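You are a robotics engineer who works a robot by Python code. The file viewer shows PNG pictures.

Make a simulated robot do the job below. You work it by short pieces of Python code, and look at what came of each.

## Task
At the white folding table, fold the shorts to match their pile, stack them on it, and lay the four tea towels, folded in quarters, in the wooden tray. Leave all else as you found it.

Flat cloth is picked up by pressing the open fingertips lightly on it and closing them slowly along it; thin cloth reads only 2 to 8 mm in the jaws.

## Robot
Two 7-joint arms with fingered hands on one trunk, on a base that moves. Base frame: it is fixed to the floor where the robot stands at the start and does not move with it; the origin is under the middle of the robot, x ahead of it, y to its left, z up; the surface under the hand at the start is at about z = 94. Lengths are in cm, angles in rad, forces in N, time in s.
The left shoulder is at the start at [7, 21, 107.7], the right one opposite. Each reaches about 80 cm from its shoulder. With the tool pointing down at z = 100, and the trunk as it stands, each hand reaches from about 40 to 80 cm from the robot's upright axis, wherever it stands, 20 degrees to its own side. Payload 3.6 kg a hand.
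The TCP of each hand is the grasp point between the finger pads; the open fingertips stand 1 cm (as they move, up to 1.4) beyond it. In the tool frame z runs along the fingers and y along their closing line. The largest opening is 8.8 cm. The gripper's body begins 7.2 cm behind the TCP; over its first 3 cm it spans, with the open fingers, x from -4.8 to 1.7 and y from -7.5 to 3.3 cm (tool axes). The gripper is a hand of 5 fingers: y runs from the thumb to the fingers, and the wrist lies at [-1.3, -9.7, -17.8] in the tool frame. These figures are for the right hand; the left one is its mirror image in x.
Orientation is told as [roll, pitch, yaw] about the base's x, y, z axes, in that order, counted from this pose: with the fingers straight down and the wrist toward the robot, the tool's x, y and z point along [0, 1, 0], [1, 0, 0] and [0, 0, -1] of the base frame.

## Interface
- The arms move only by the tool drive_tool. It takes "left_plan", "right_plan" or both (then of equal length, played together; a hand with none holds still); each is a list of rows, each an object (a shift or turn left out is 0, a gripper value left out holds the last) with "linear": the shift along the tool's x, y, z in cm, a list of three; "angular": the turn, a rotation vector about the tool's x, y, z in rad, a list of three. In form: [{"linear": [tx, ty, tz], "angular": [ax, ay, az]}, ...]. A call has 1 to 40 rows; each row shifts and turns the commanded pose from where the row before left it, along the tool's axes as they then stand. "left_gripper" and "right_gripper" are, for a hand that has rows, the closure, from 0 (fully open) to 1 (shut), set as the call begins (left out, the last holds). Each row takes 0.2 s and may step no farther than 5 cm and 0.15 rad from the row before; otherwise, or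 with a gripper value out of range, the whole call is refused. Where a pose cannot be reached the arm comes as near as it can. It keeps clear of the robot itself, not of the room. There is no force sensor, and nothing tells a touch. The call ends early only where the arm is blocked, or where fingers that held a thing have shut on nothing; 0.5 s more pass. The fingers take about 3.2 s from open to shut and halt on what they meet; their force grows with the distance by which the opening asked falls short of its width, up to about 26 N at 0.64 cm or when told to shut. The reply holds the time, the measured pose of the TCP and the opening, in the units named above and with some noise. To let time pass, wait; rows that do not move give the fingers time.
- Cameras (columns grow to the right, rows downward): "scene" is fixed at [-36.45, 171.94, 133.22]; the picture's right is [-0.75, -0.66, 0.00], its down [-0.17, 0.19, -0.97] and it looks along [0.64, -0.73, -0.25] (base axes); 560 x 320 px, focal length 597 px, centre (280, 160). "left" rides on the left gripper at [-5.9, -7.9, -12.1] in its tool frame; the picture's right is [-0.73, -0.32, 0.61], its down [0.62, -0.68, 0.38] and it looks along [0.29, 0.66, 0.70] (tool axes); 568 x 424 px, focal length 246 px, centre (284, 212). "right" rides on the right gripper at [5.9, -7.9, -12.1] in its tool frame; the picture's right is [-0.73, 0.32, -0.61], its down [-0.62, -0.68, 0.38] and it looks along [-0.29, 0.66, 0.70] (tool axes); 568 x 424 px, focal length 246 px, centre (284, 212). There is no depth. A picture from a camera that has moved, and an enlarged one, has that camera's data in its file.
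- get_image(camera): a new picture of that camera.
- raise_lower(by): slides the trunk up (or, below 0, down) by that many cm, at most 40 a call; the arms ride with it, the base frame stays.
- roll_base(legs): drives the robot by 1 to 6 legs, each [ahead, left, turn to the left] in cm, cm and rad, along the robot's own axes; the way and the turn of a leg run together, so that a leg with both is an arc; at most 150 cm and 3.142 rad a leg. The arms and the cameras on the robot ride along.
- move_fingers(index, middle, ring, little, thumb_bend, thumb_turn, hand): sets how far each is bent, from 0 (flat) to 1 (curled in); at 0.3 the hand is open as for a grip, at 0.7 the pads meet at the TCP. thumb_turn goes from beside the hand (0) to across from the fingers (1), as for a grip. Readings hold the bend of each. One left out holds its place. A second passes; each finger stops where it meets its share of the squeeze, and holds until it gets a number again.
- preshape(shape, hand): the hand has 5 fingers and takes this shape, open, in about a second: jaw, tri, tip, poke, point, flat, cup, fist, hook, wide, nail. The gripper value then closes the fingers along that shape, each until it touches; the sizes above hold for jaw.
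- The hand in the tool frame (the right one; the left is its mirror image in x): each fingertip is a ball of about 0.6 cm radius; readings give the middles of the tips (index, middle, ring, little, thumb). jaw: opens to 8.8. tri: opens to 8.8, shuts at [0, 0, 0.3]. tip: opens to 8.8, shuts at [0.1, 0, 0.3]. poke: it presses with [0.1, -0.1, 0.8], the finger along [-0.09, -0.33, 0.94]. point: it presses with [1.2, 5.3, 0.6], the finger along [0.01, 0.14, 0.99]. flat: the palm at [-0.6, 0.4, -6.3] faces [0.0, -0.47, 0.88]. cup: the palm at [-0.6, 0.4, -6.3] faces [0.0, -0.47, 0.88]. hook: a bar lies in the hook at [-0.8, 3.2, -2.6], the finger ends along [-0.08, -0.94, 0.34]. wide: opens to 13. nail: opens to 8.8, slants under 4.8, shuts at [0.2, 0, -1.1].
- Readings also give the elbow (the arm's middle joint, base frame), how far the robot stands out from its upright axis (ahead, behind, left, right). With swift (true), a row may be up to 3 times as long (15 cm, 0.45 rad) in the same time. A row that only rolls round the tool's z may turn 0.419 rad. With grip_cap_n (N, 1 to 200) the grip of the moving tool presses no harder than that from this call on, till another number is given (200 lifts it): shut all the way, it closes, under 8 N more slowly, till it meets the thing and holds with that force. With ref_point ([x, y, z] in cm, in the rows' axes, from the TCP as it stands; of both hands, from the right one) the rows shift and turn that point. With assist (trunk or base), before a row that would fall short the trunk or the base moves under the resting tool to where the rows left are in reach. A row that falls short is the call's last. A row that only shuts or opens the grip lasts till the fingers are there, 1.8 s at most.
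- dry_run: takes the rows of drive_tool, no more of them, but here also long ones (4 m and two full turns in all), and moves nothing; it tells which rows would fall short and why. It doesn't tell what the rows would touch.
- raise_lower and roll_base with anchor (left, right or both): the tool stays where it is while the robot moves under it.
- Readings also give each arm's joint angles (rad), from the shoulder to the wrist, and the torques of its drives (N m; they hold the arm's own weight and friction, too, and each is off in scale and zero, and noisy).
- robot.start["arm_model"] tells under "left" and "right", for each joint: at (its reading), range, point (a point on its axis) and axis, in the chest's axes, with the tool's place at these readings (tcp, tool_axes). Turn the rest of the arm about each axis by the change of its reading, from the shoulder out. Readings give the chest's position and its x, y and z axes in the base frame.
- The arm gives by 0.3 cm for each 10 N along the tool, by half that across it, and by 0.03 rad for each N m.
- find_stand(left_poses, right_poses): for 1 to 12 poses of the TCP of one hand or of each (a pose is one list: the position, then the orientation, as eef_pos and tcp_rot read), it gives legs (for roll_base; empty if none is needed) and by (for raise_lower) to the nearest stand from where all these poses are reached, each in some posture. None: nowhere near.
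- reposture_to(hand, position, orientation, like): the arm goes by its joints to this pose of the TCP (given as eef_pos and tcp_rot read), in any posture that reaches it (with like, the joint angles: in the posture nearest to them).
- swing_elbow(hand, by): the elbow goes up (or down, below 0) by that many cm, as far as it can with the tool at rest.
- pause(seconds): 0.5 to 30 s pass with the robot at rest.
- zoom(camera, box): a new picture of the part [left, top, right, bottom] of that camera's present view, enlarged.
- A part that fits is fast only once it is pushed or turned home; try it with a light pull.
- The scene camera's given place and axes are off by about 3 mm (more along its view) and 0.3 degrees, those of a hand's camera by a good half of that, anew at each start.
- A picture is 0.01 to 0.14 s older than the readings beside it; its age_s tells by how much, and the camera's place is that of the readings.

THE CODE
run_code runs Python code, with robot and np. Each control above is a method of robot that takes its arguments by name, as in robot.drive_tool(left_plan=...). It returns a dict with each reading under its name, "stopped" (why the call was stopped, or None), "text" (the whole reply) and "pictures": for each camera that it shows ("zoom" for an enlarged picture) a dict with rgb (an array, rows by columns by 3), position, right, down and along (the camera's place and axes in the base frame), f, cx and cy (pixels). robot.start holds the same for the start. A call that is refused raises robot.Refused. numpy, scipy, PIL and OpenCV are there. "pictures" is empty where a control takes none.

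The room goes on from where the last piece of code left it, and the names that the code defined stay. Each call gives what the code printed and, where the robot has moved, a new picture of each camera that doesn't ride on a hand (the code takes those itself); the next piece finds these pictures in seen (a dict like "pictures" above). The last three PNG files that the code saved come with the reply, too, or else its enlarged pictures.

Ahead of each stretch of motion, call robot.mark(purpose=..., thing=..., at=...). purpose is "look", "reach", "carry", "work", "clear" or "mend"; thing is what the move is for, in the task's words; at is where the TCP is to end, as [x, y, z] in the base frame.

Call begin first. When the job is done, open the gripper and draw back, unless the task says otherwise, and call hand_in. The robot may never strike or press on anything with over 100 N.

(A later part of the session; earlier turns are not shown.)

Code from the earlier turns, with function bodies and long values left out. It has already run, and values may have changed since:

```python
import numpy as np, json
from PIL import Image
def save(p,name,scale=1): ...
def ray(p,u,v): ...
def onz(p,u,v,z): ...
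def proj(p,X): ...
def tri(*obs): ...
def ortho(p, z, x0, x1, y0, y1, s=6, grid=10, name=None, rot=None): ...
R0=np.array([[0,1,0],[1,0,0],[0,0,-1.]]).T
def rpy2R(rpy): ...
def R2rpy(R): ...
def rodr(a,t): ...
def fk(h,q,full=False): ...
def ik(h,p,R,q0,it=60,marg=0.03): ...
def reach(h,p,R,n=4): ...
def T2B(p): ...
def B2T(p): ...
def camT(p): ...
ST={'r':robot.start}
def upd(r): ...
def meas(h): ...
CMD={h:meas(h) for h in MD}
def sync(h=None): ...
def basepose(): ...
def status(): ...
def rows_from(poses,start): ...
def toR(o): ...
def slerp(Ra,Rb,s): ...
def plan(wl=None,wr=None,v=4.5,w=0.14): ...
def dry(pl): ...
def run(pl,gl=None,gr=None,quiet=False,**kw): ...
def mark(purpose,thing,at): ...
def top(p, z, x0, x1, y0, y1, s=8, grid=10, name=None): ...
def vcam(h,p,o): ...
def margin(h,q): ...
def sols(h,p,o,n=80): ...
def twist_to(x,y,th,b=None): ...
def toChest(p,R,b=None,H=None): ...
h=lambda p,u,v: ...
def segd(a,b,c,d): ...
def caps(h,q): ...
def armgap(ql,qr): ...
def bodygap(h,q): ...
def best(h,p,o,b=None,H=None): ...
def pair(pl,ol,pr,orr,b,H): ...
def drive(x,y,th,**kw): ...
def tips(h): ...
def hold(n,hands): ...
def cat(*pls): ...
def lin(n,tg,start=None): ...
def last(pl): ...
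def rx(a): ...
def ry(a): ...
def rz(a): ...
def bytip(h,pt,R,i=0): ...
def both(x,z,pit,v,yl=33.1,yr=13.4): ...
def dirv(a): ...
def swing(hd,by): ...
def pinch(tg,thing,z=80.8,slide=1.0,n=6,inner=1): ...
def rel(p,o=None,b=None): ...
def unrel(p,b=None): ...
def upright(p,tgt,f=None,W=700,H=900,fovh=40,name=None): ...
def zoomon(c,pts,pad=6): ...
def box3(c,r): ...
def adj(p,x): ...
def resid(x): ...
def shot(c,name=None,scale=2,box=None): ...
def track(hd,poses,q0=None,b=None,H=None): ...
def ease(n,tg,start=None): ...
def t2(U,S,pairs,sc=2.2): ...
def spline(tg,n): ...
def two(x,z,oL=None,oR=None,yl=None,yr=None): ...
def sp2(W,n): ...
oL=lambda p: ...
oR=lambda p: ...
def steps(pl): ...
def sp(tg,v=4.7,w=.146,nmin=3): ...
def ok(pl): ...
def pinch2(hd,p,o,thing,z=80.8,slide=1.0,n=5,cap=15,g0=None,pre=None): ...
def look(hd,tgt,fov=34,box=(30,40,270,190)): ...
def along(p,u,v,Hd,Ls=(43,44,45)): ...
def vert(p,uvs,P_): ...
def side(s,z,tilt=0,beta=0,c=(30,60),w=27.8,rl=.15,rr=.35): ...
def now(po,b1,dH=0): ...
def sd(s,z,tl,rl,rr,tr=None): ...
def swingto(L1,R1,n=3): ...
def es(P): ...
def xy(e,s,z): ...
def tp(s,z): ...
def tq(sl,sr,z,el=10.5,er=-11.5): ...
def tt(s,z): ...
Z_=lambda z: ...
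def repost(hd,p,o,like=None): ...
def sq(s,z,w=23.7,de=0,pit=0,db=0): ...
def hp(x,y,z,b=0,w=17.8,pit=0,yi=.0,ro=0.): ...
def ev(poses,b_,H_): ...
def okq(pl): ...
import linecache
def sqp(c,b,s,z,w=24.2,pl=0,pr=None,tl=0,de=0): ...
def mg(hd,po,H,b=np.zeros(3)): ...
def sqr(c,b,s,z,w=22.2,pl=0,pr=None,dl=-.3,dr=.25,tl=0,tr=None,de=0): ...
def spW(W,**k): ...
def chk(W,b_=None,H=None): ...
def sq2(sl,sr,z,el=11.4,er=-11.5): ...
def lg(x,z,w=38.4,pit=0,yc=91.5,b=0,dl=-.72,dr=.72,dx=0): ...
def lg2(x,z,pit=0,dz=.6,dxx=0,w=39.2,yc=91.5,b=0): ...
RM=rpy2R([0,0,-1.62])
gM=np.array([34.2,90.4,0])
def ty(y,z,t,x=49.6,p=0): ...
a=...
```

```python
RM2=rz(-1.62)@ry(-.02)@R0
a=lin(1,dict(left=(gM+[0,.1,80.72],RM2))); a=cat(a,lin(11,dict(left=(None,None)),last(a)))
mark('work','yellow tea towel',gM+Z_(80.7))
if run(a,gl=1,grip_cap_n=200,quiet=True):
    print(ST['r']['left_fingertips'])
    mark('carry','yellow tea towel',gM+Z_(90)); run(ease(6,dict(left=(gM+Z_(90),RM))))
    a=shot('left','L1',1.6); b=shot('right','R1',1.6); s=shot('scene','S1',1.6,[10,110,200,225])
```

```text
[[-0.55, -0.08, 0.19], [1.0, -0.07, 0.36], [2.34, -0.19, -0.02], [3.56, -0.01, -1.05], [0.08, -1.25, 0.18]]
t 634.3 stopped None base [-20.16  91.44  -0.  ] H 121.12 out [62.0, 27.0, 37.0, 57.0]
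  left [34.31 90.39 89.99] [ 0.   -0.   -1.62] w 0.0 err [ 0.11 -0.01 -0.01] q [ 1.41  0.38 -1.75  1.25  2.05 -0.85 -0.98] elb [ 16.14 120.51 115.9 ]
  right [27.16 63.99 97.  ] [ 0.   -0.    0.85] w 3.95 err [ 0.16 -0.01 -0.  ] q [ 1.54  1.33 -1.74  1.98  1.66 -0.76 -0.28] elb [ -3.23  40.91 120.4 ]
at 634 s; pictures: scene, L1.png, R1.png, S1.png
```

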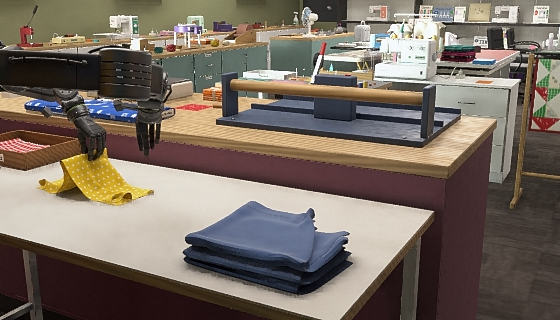

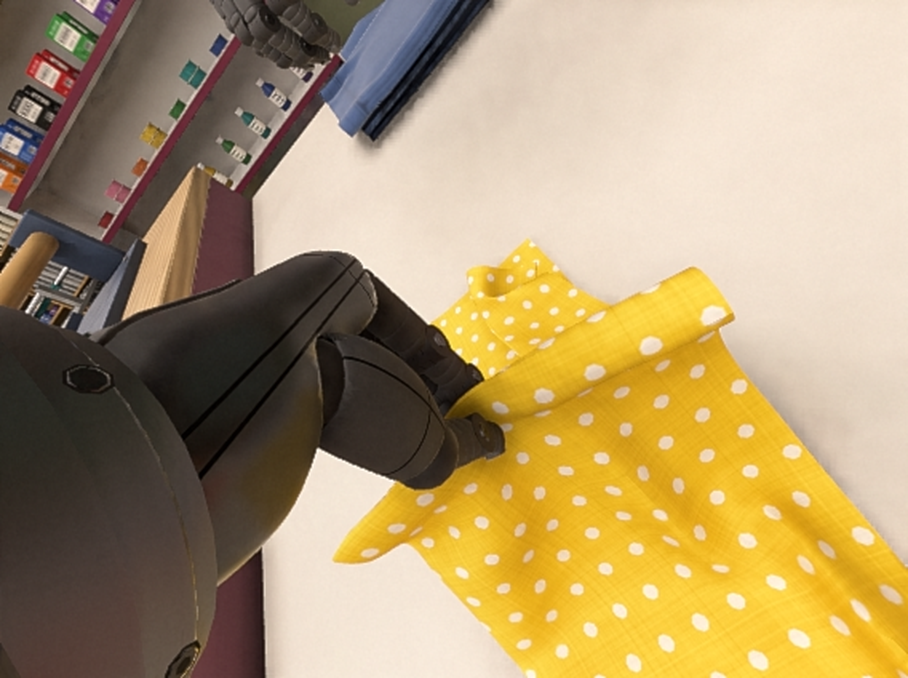

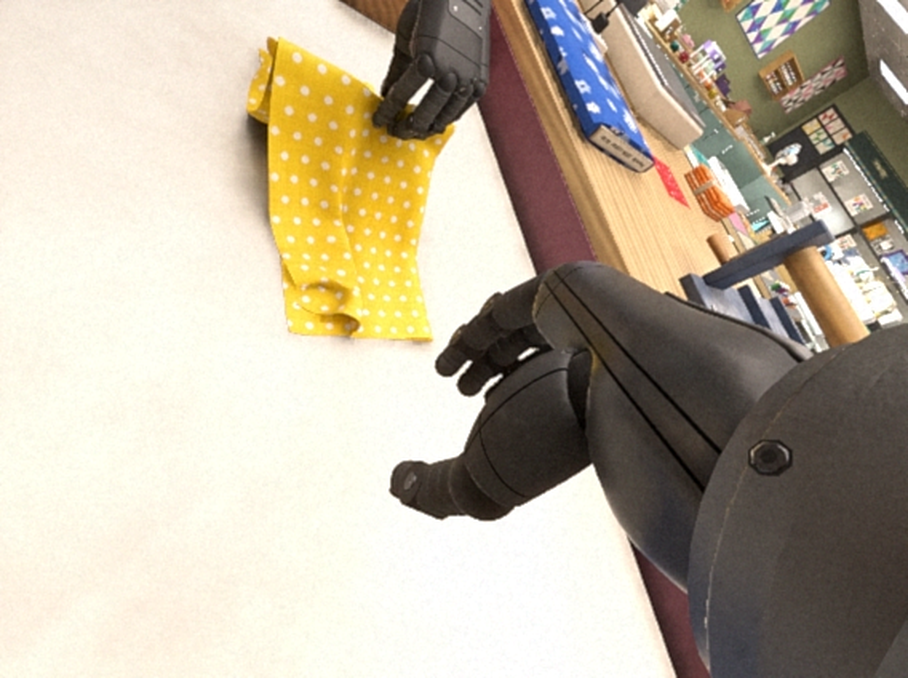

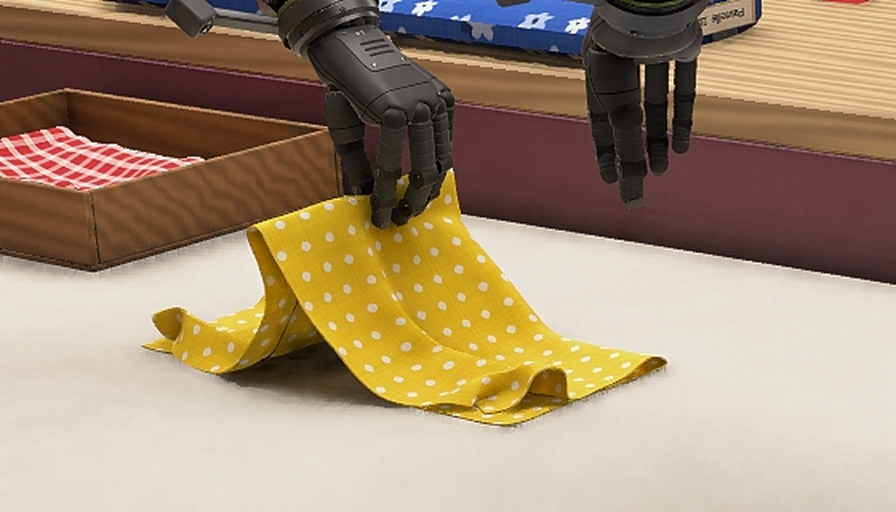

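```python
bT=np.array([-12,125,-.2]); P0=now(ty(131.5,110.5,-.05,x=49.6,p=-.12),bT); print(P0[0],R2rpy(P0[1]))
pl=sp(dict(left=[([35.5,95,101],slerp(CMD['left'][1],P0[1],.5)),P0]),v=3.2)
if okq(pl):
    mark('carry','yellow tea towel',[49.6,131.5,110.5]); run(pl); robot.pause(seconds=.6)
    a=shot('left','L1',1.6); b=shot('right','R1',1.6); s=shot('scene','S1',1.6,[0,50,170,175])
```

```text
[ 39.  109.8 110.5] [ 0.12 -0.05 -1.37]
t 638.0 stopped None base [-20.16  91.44  -0.  ] H 121.11 out [64.0, 27.0, 48.0, 57.0]
  left [ 39.04 109.89 110.49] [ 0.12 -0.05 -1.38] w 0.0 err [ 0.04  0.09 -0.01] q [ 1.76  0.83 -1.64  1.37  2.15 -1.12 -0.96] elb [  9.56 132.68 125.1 ]
  right [27.16 64.07 97.01] [ 0.   -0.    0.85] w 3.95 err [0.16 0.07 0.01] q [ 1.54  1.33 -1.74  1.98  1.66 -0.76 -0.28] elb [ -3.13  40.89 120.4 ]
at 640 s; pictures: scene, L1.png, R1.png, S1.png
```

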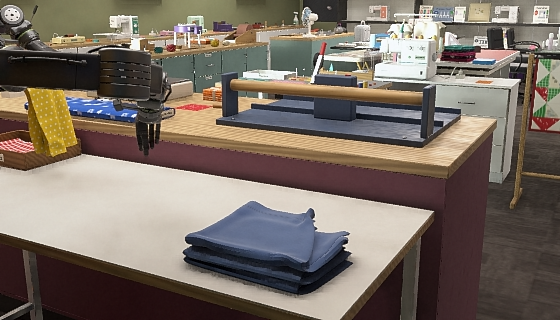

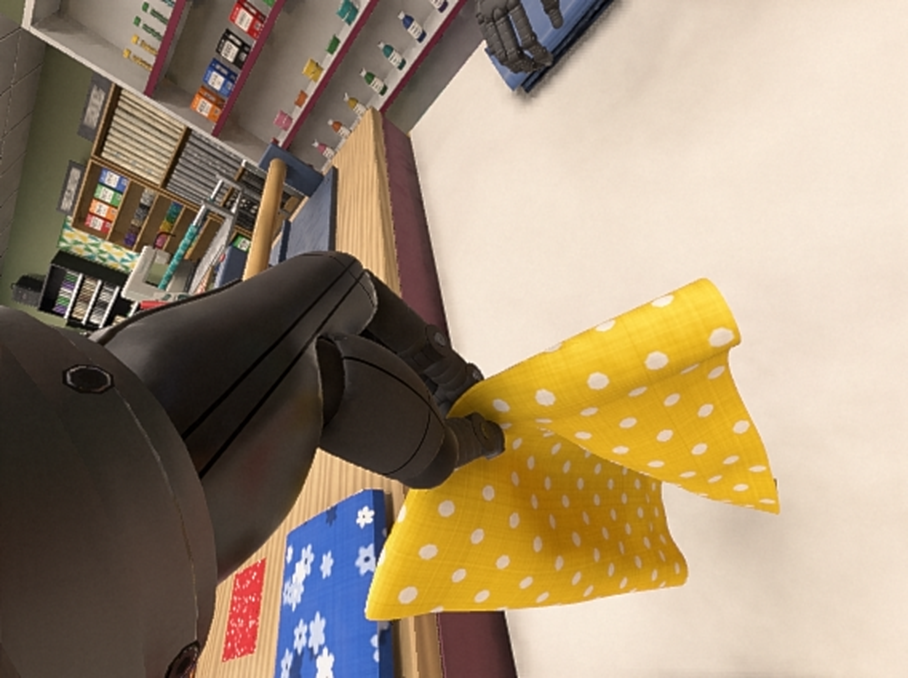

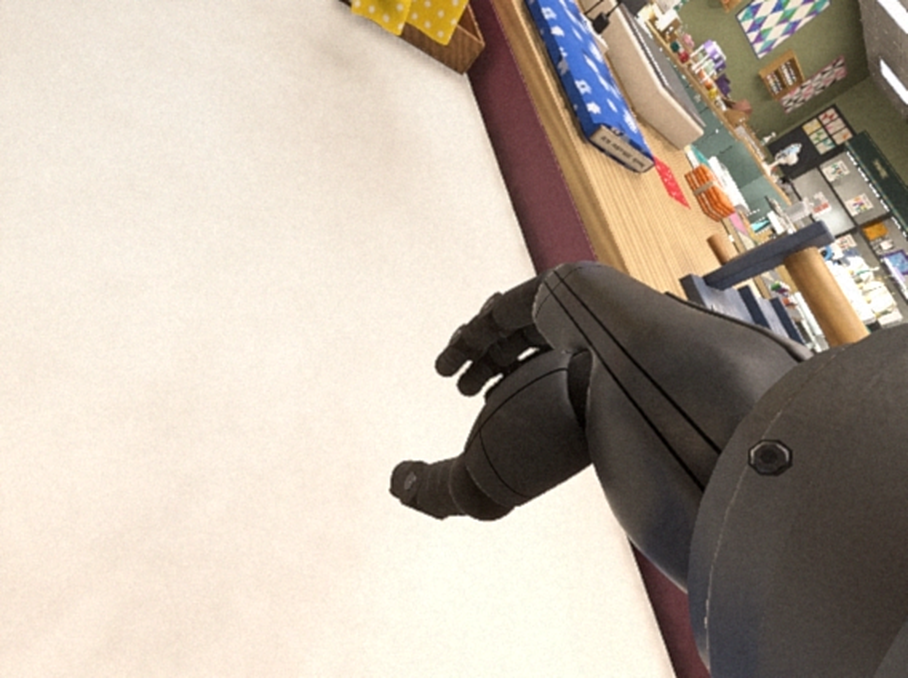

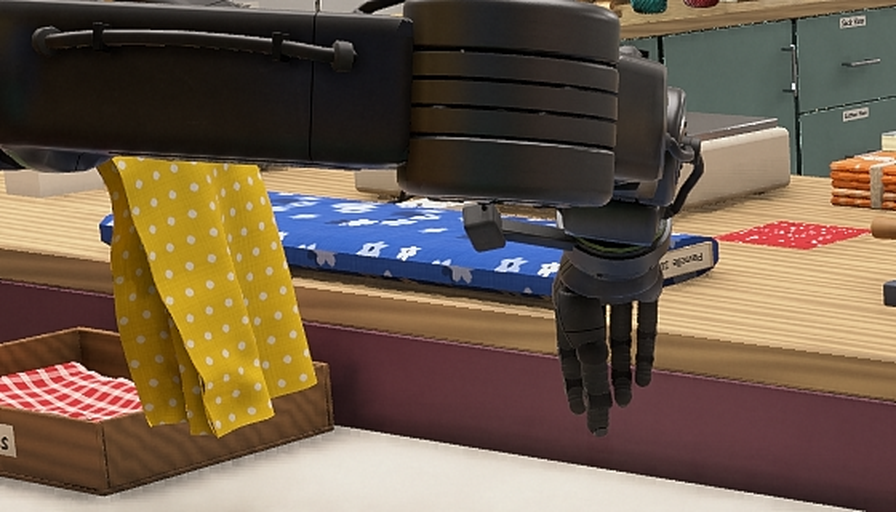

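```python
Pn,e=tri((a,780/1.6,512/1.6),(s,150/1.6,427/1.6)); T=CMD['left'][0]; Rz=rz(.2).T
print(Pn,e,Rz@(Pn-T))
for nm,uv in dict(far=(688,580),far2=(683,555),val=(660,485)).items(): print(nm,Rz@(onz(a,uv[0]/1.6,uv[1]/1.6,Pn[2])-T))
for nm,uv in dict(a=(218,436),b=(273,416),c=(316,383),d=(190,432)).items(): print(nm,[(Rz@(onz(s,uv[0]/1.6,uv[1]/1.6,z)-T)).round(1) for z in (Pn[2]-.7,Pn[2],Pn[2]+.7)])
for nm,uv in dict(crn=(725,310),crf=(372,610)).items(): print(nm,[(Rz@(onz(a,uv[0]/1.6,uv[1]/1.6,z)-T)).round(1) for z in (109,110.5)])
s2=shot('scene','S1',1.6,[10,80,100,170]); a2=shot('left','L1',1.6,[360,240,520,400])
```

```text
[ 34.11 113.49  88.31] [0.18, 0.18] [ -4.06   4.59 -22.19]
far [  3.13   5.6  -22.19]
far2 [  2.47   4.29 -22.19]
val [  0.94  -0.09 -22.19]
a [array([ -2.4,  -0.2, -22.9]), array([ -4.7,  -2.1, -22.2]), array([ -6.9,  -3.9, -21.5])]
b [array([  4. ,  -0.3, -22.9]), array([  1.6,  -2.2, -22.2]), array([ -0.7,  -4. , -21.5])]
c [array([ 14.3,   3.2, -22.9]), array([ 11.8,   1.3, -22.2]), array([  9.3,  -0.6, -21.5])]
d [array([ -2. ,   2.5, -22.9]), array([ -4.3,   0.7, -22.2]), array([ -6.5,  -1.2, -21.5])]
crn [array([-8.7,  2.5, -1.5]), array([-8.5,  3.2,  0. ])]
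crf [array([ 9.5,  3.4, -1.5]), array([7.5, 4.1, 0. ])]
at 641 s; pictures: S1.png, L1.png
```

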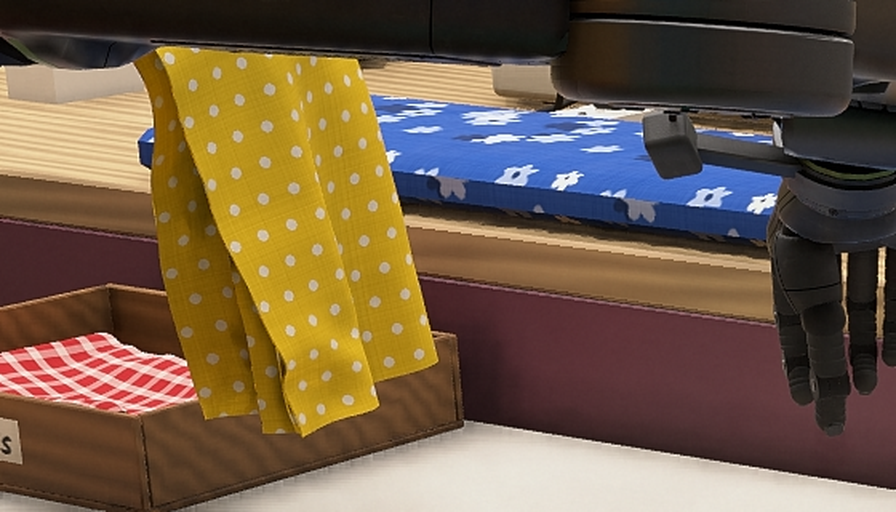

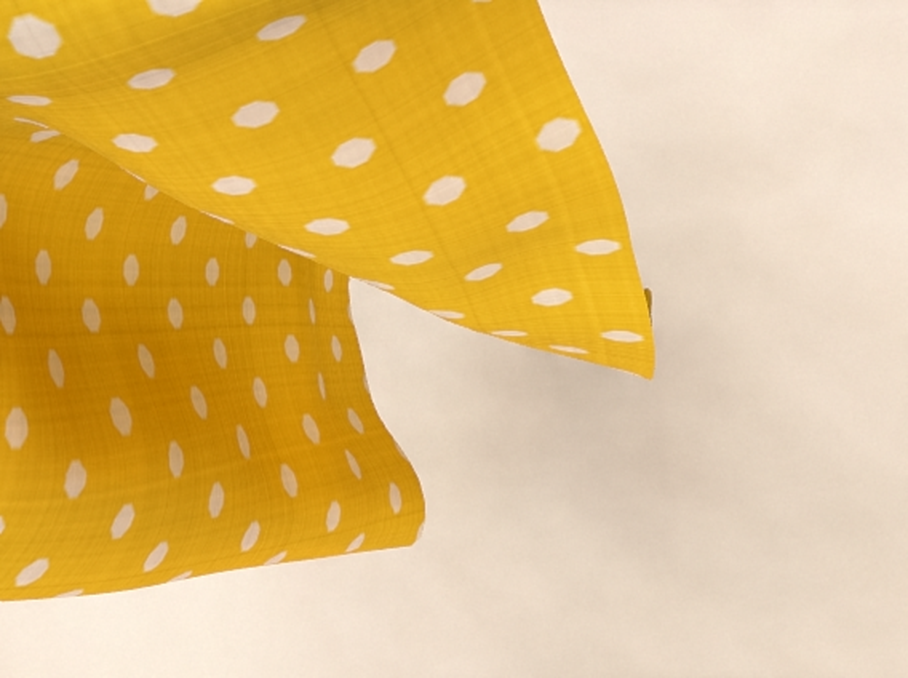

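```python
mark('carry','yellow tea towel',[50.6,159.5,110.5])
drive(-10,121.5,-.2)
RT1=rx(.22)@ry(-.15)@rpy2R([0,0,-1.57]); RTm=rx(.25)@ry(-.08)@rpy2R([0,0,-1.57]); RTe=rx(.3)@rpy2R([0,0,-1.57])
pl=ease(16,{'left':([50.6,159.5,110.5],RT1)})
if okq(pl):
    run(pl); robot.pause(seconds=.6)
    a=shot('left','L1',1.6); b=shot('right','R1',1.6); s=shot('scene','S1',1.6,[0,60,130,180])
```

```text
t 643.9 stopped None base [-10.19 120.48  -0.2 ] H 121.11 out [64.0, 27.0, 48.0, 57.0]
  left [ 51.58 127.48 110.45] [ 0.12 -0.05 -1.57] w 0.0 err [0. 0. 0.] q [ 1.76  0.83 -1.64  1.37  2.15 -1.12 -0.96] elb [ 26.98 155.51 125.1 ]
  right [31.09 84.79 97.01] [ 0.   -0.    0.65] w 3.95 err [0. 0. 0.] q [ 1.54  1.33 -1.74  1.98  1.66 -0.76 -0.28] elb [ -3.14  67.8  120.4 ]
t 648.3 stopped None base [-10.19 120.49  -0.2 ] H 121.15 out [56.0, 27.0, 61.0, 57.0]
  left [ 50.58 159.35 110.49] [ 0.15  0.22 -1.57] w 0.0 err [-0.02 -0.15 -0.01] q [ 2.29  1.06 -2.49  1.02  2.42 -1.41 -1.69] elb [ 19.73 162.19 130.3 ]
  right [31.06 84.78 97.02] [ 0.   -0.    0.65] w 3.95 err [-0.02 -0.02  0.01] q [ 1.54  1.32 -1.74  1.97  1.66 -0.76 -0.28] elb [ -3.14  67.8  120.4 ]
at 650 s; pictures: scene, L1.png, R1.png, S1.png
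```

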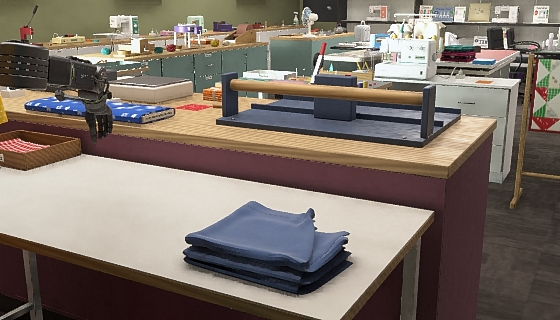

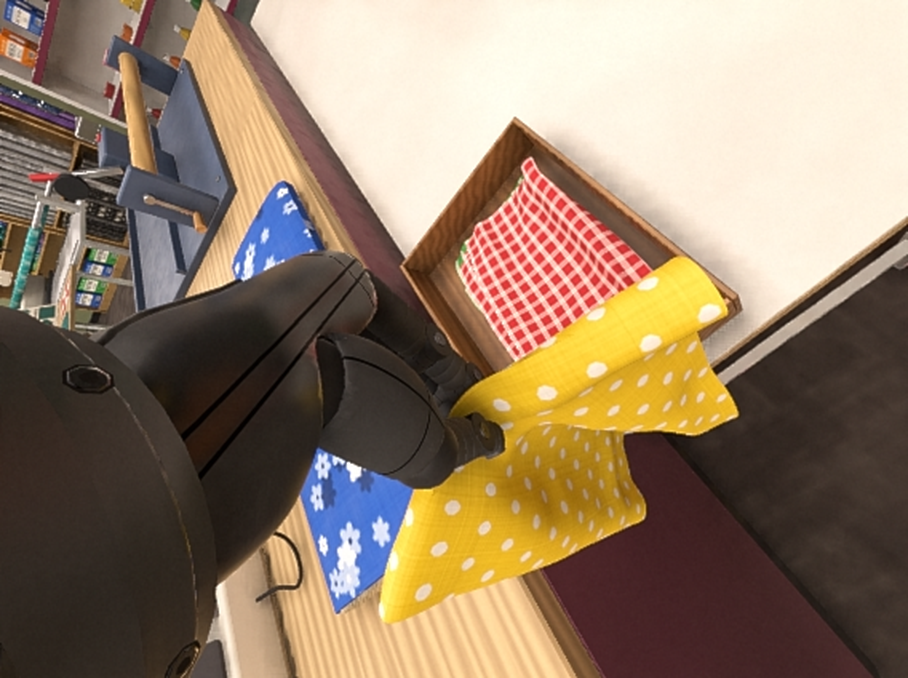

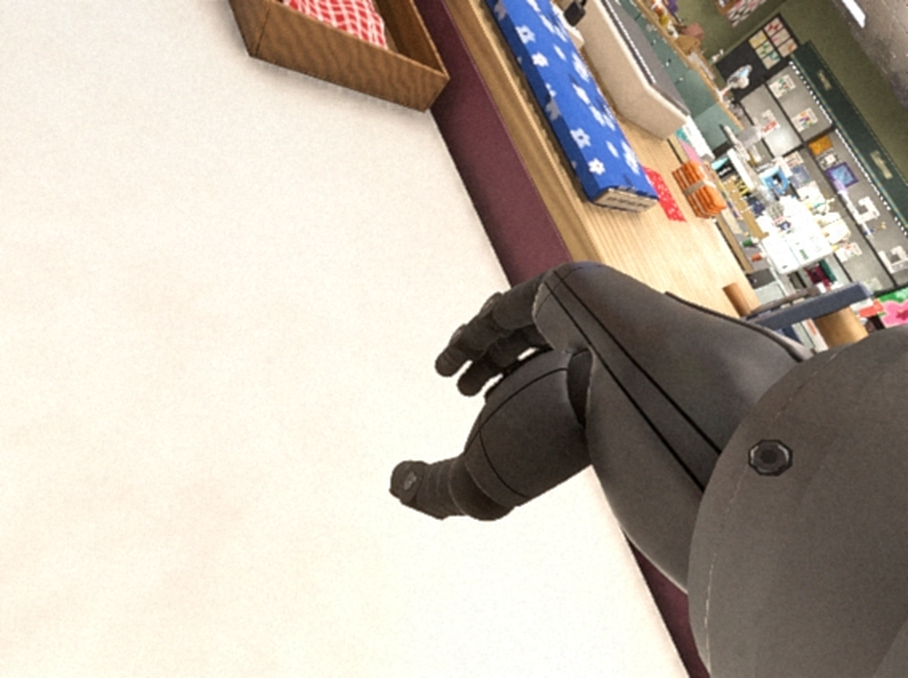

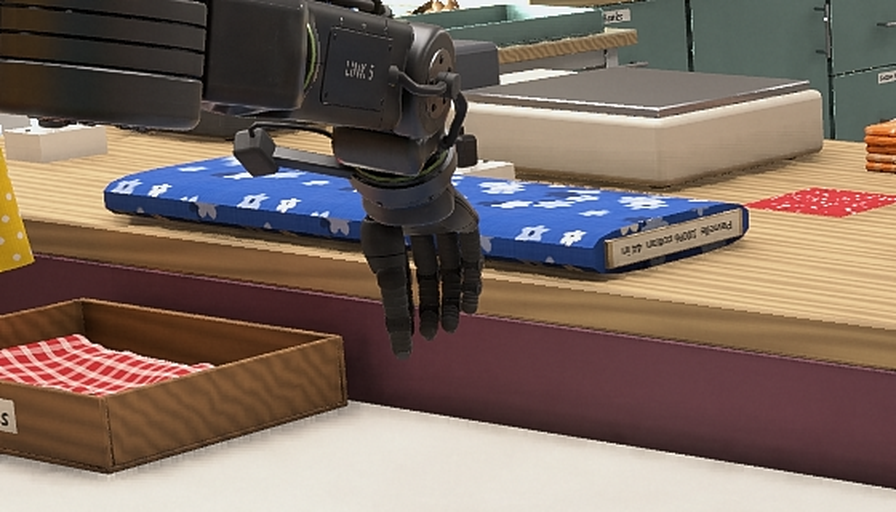

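```python
print([onz(a,u/1.6,v/1.6,85.8).round(1) for u,v in ((515,118),(402,266),(741,297))],[onz(a,u/1.6,v/1.6,83.4).round(1) for u,v in ((530,157),(465,243),(515,360),(648,268))])
xT=50.4
W=[([xT,158.5,107.6],RT1),([xT,154,104.9],RT1),([xT,147,99.3],RTm)]
pl=sp({'left':W},v=1.8)
if okq(pl):
    mark('carry','yellow tea towel',[xT,131.5,85.6]); run(pl)
    a=shot('left','L1',1.6); b=shot('right','R1',1.6,[110,0,330,120]); s=shot('scene','S1',1.6,[0,80,100,180])
```

```text
[array([ 38.8, 125.5,  85.8]), array([ 62.3, 125.6,  85.8]), array([ 38.6, 157.4,  85.8])] [array([ 40.8, 129.1,  83.4]), array([ 53.8, 129.9,  83.4]), array([ 57.8, 147. ,  83.4]), array([ 41.4, 149.6,  83.4])]
t 653.7 stopped None base [-10.19 120.49  -0.2 ] H 121.07 out [59.0, 27.0, 53.0, 57.0]
  left [ 50.33 146.8   99.34] [ 0.08  0.25 -1.57] w 0.0 err [-0.07 -0.2   0.04] q [ 1.92  1.04 -2.17  1.35  2.18 -1.12 -1.31] elb [ 22.73 160.93 125.6 ]
  right [31.05 84.76 97.01] [ 0.   -0.    0.65] w 3.95 err [-0.04 -0.03  0.  ] q [ 1.54  1.33 -1.74  1.98  1.66 -0.76 -0.28] elb [ -3.14  67.8  120.3 ]
at 654 s; pictures: scene, L1.png, R1.png, S1.png
```

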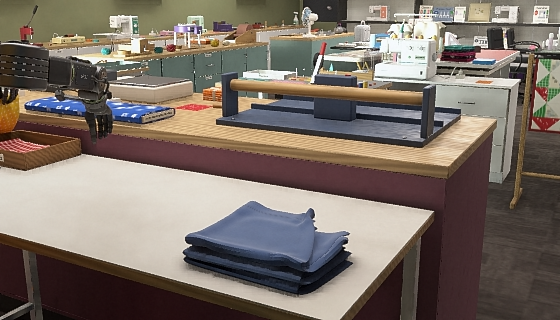

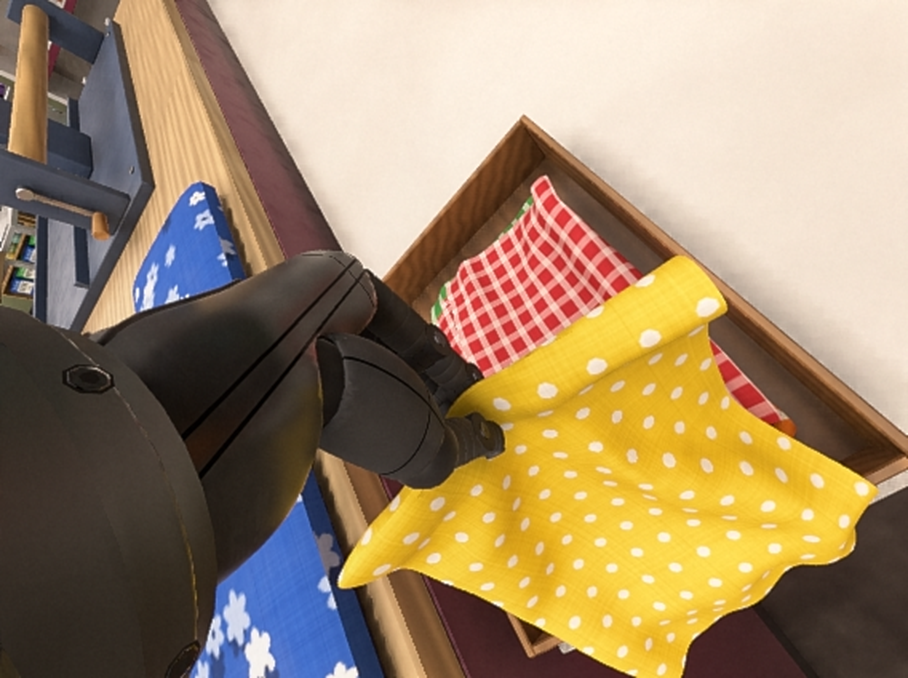

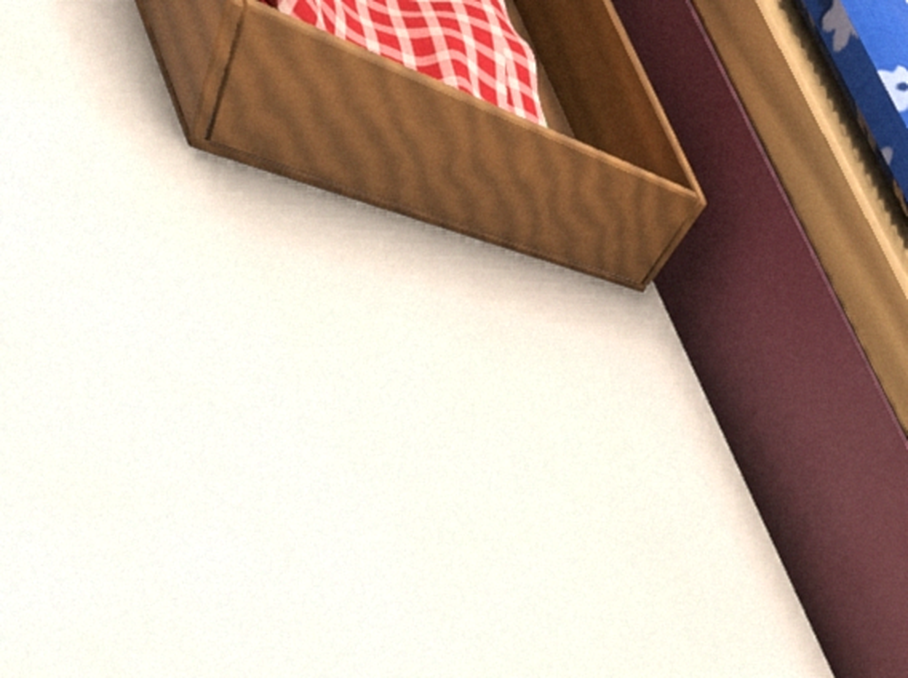

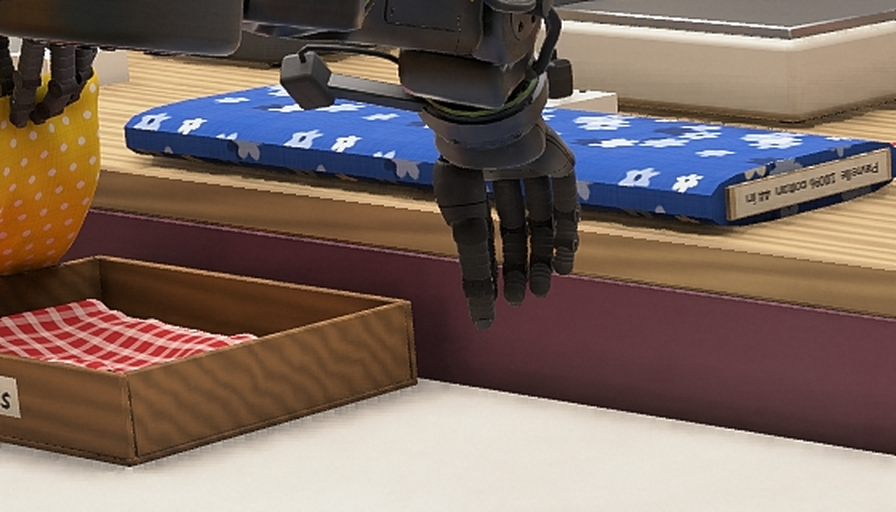

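```python
W=[([xT,139,93.3],RTm),([xT,133.6,89],RTe),([xT,131.2,86.2],RTe)]
pl=sp({'left':W},v=1.8)
if okq(pl):
    run(pl)
    a=shot('left','L1',1.6); b=shot('right','R1',1.6,[110,0,330,120]); s=shot('scene','S1',1.6,[0,90,100,180])
```

```text
t 658.8 stopped None base [-10.19 120.49  -0.2 ] H 121.18 out [63.0, 27.0, 44.0, 57.0]
  left [ 50.29 131.07  86.27] [-0.    0.3  -1.57] w 0.0 err [-0.11 -0.13  0.07] q [ 1.57  0.63 -2.1   1.2   2.13 -0.87 -1.06] elb [ 29.9  150.07 119.6 ]
  right [31.05 84.7  96.99] [ 0.   -0.    0.65] w 3.95 err [-0.04 -0.09 -0.02] q [ 1.54  1.33 -1.74  1.98  1.66 -0.75 -0.28] elb [ -3.14  67.8  120.4 ]
at 659 s; pictures: scene, L1.png, R1.png, S1.png
```

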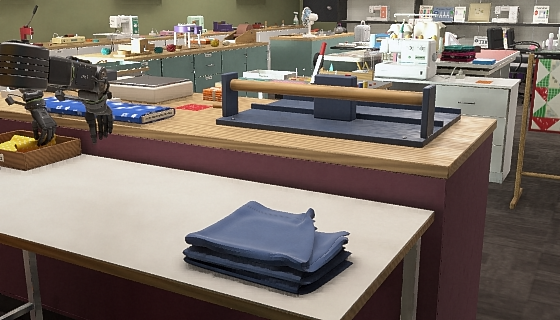

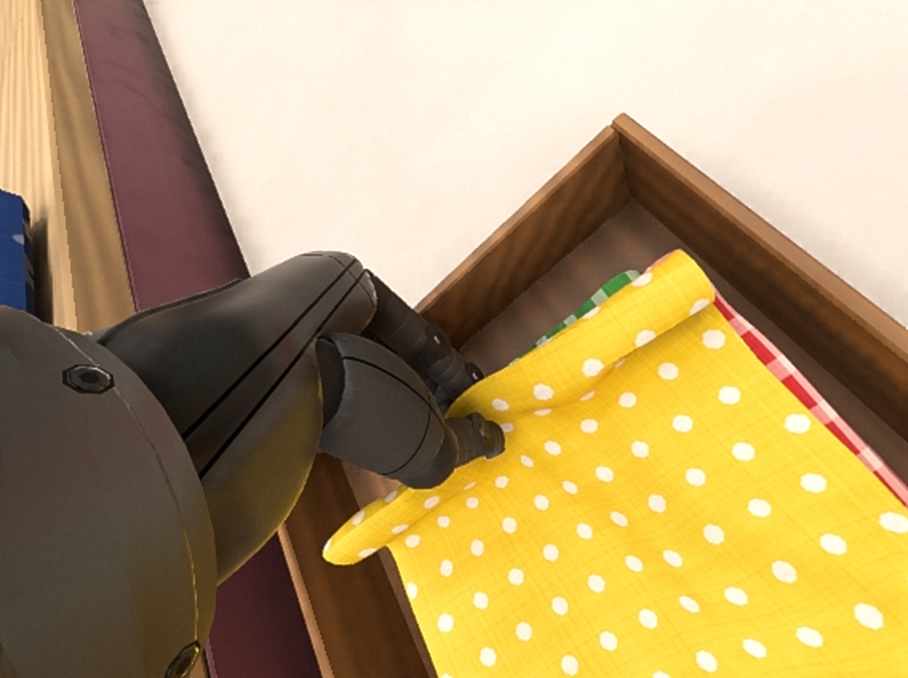

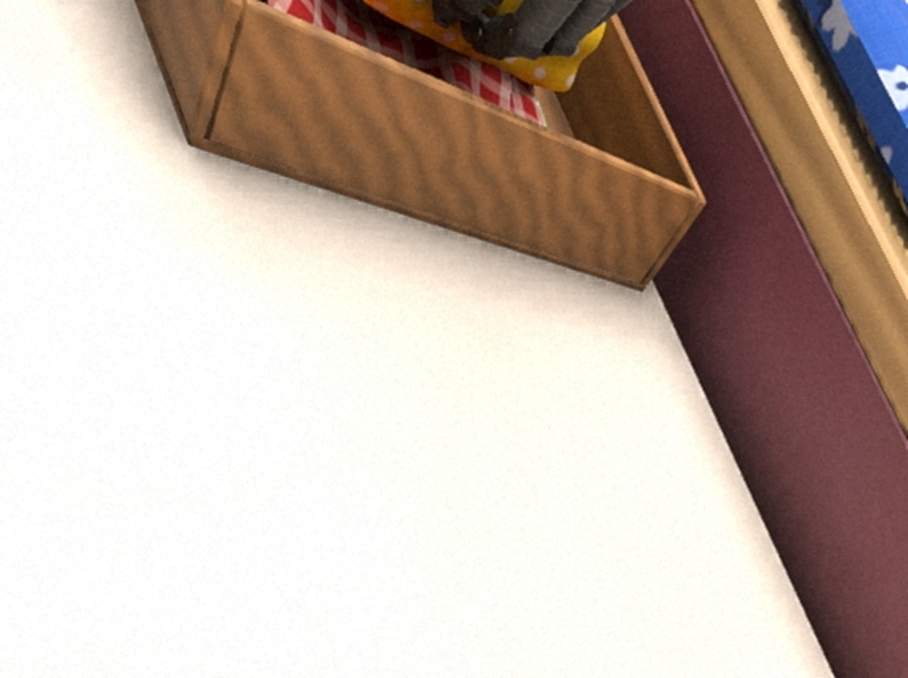

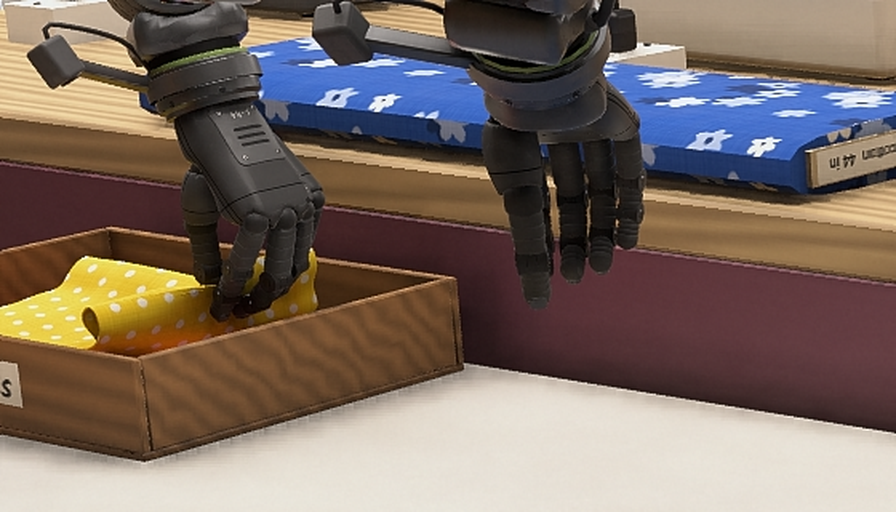

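```python
Rn=rx(.2)@rpy2R([0,0,-1.57])
run(ease(3,{'left':([xT,130.7,85.3],Rn)}),quiet=True)
a=lin(5,{'left':([xT,131.0,85.5],None)}); a=cat(a,ease(4,{'left':([xT,131.0,91],None)},last(a)))
mark('clear','yellow tea towel',[xT,131,91]); run(a,gl=.7)
a=shot('left','L1',1.6); b=shot('right','R1',1.6,[110,0,330,120]); s=shot('scene','S1',1.6,[0,90,100,180])
```

```text
t 662.7 stopped None base [-10.19 120.49  -0.2 ] H 121.22 out [63.0, 27.0, 47.0, 57.0]
  left [ 50.34 130.87  91.1 ] [ 0.    0.2  -1.57] w 2.62 err [-0.06 -0.13  0.1 ] q [ 1.63  0.71 -2.04  1.27  2.18 -0.92 -1.08] elb [ 28.98 152.42 121.4 ]
  right [31.06 84.7  96.99] [ 0.   -0.    0.65] w 3.95 err [-0.03 -0.1  -0.02] q [ 1.54  1.33 -1.75  1.97  1.66 -0.75 -0.28] elb [ -3.14  67.8  120.4 ]
at 663 s; pictures: scene, L1.png, R1.png, S1.png
```

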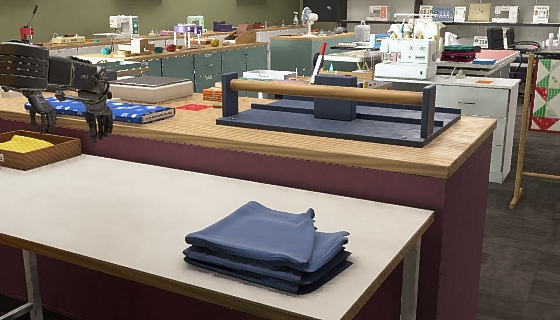

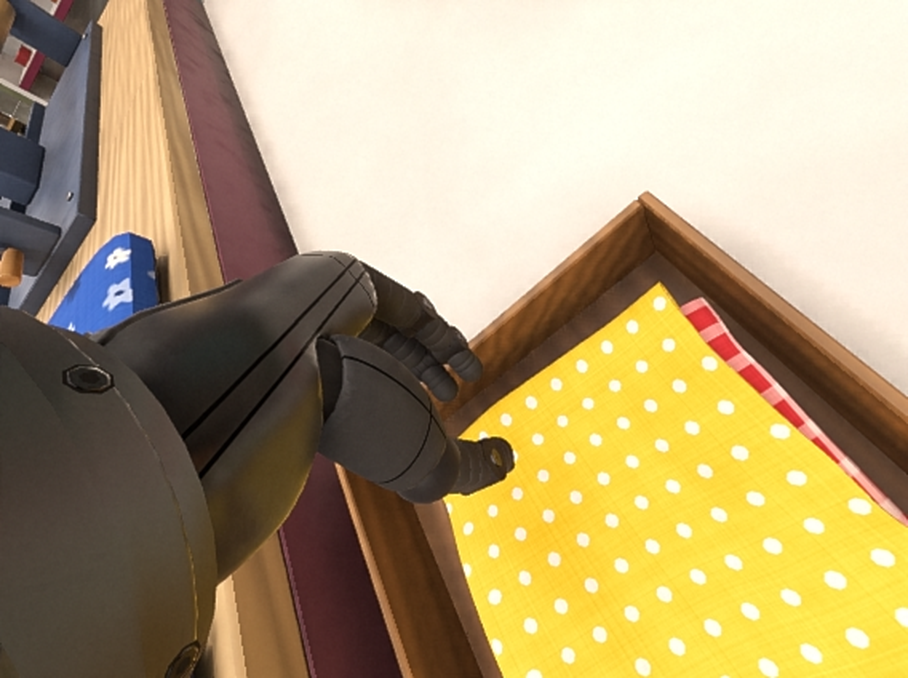

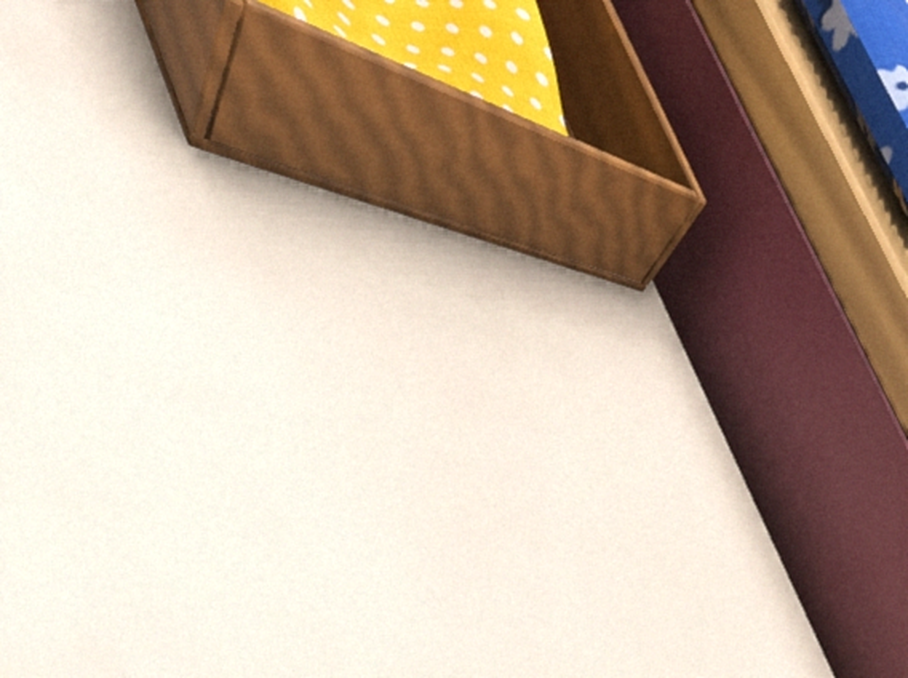

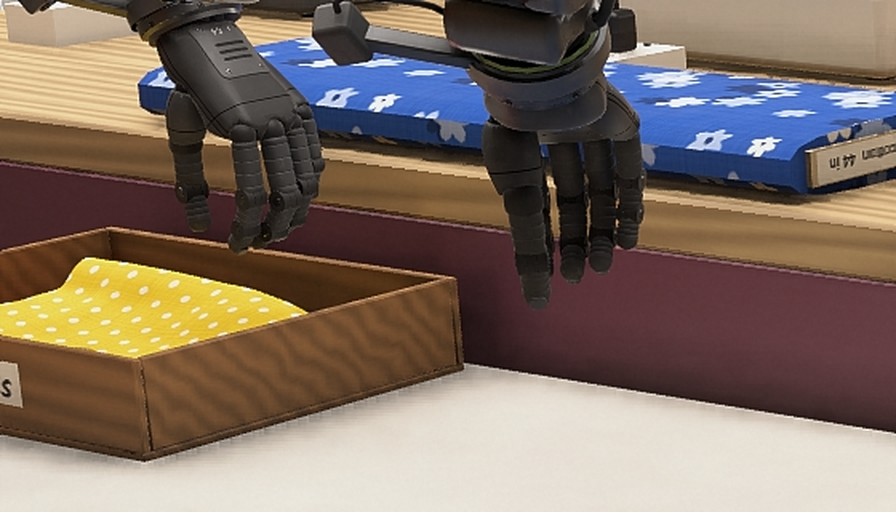

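```python
pl=sp({'left':[([45,140,100],rx(.1)@rpy2R([0,0,-1.15])),([36,150,106],rpy2R([0,0,-.45]))]},v=3.5)
if okq(pl):
    mark('clear','yellow tea towel',[36,150,106]); run(pl,gl=0)
    a=shot('left','L1',1.6); top(a,84.3,35,66,120,162,s=20,grid=5,name='T1'); s=shot('scene','S1',1.6,[0,110,90,175])
```

```text
t 666.4 stopped None base [-10.19 120.49  -0.2 ] H 121.1 out [53.0, 27.0, 58.0, 57.0]
  left [ 35.88 149.9  106.12] [ 0.    0.   -0.45] w 8.33 err [-0.12 -0.1   0.12] q [ 2.18  1.83 -1.97  2.25  1.44 -1.18  0.21] elb [  3.22 170.06 117.1 ]
  right [31.05 84.77 97.01] [ 0.   -0.    0.65] w 3.95 err [-0.04 -0.02  0.  ] q [ 1.54  1.32 -1.74  1.97  1.66 -0.76 -0.28] elb [ -3.02  67.87 120.3 ]
at 666 s; pictures: scene, L1.png, T1.png, S1.png
```

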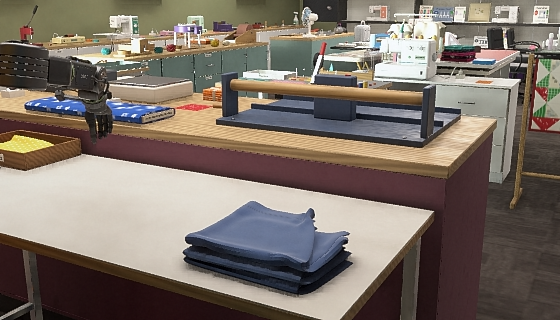

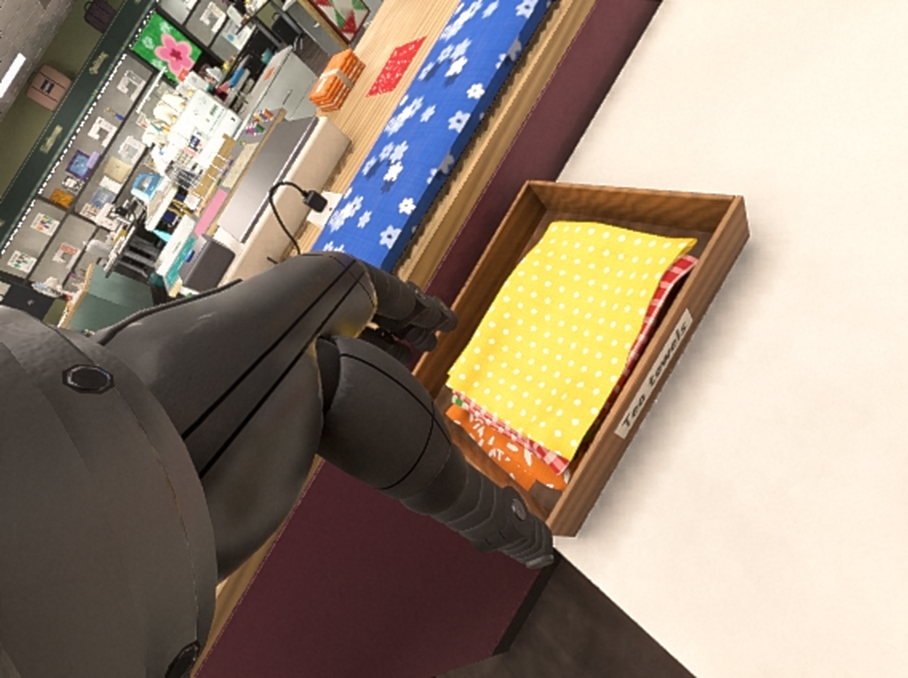

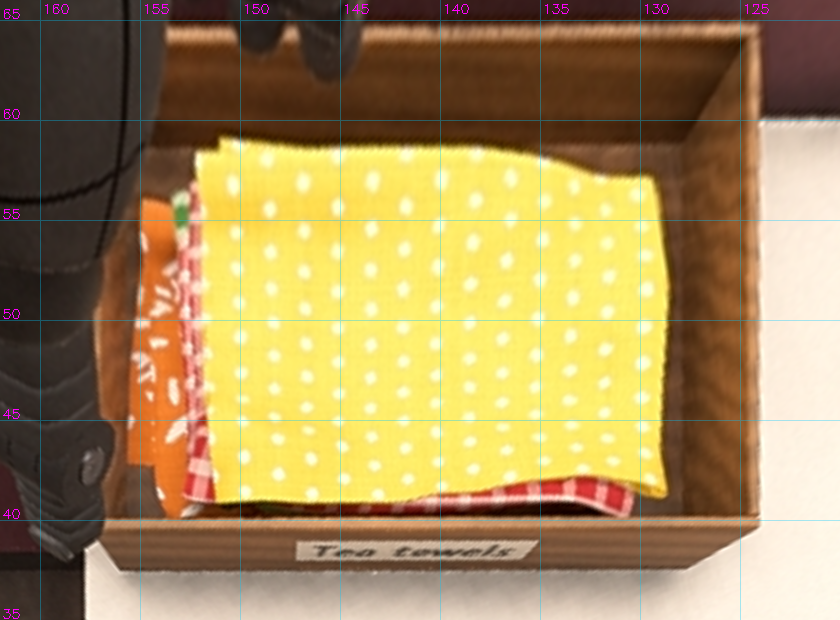

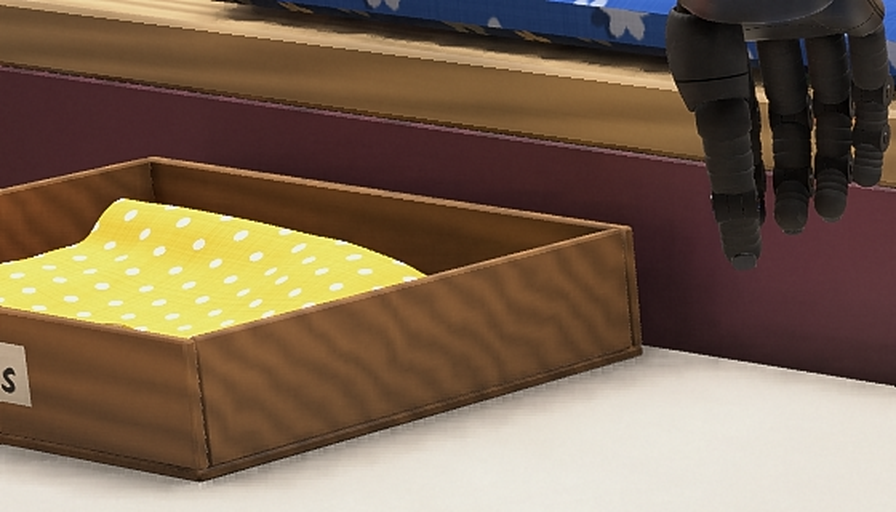

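```python
s=shot('scene','S1',1.6,[170,185,370,305]); a2=shot('left','L1',1.6,[260,100,480,340])
s0=robot.start['pictures']['scene']['rgb']; Image.fromarray(np.array(s0).astype(np.uint8)).resize((1120,640),Image.BICUBIC).save('start.png')
```

```text
at 666 s; pictures: S1.png, L1.png, start.png
```

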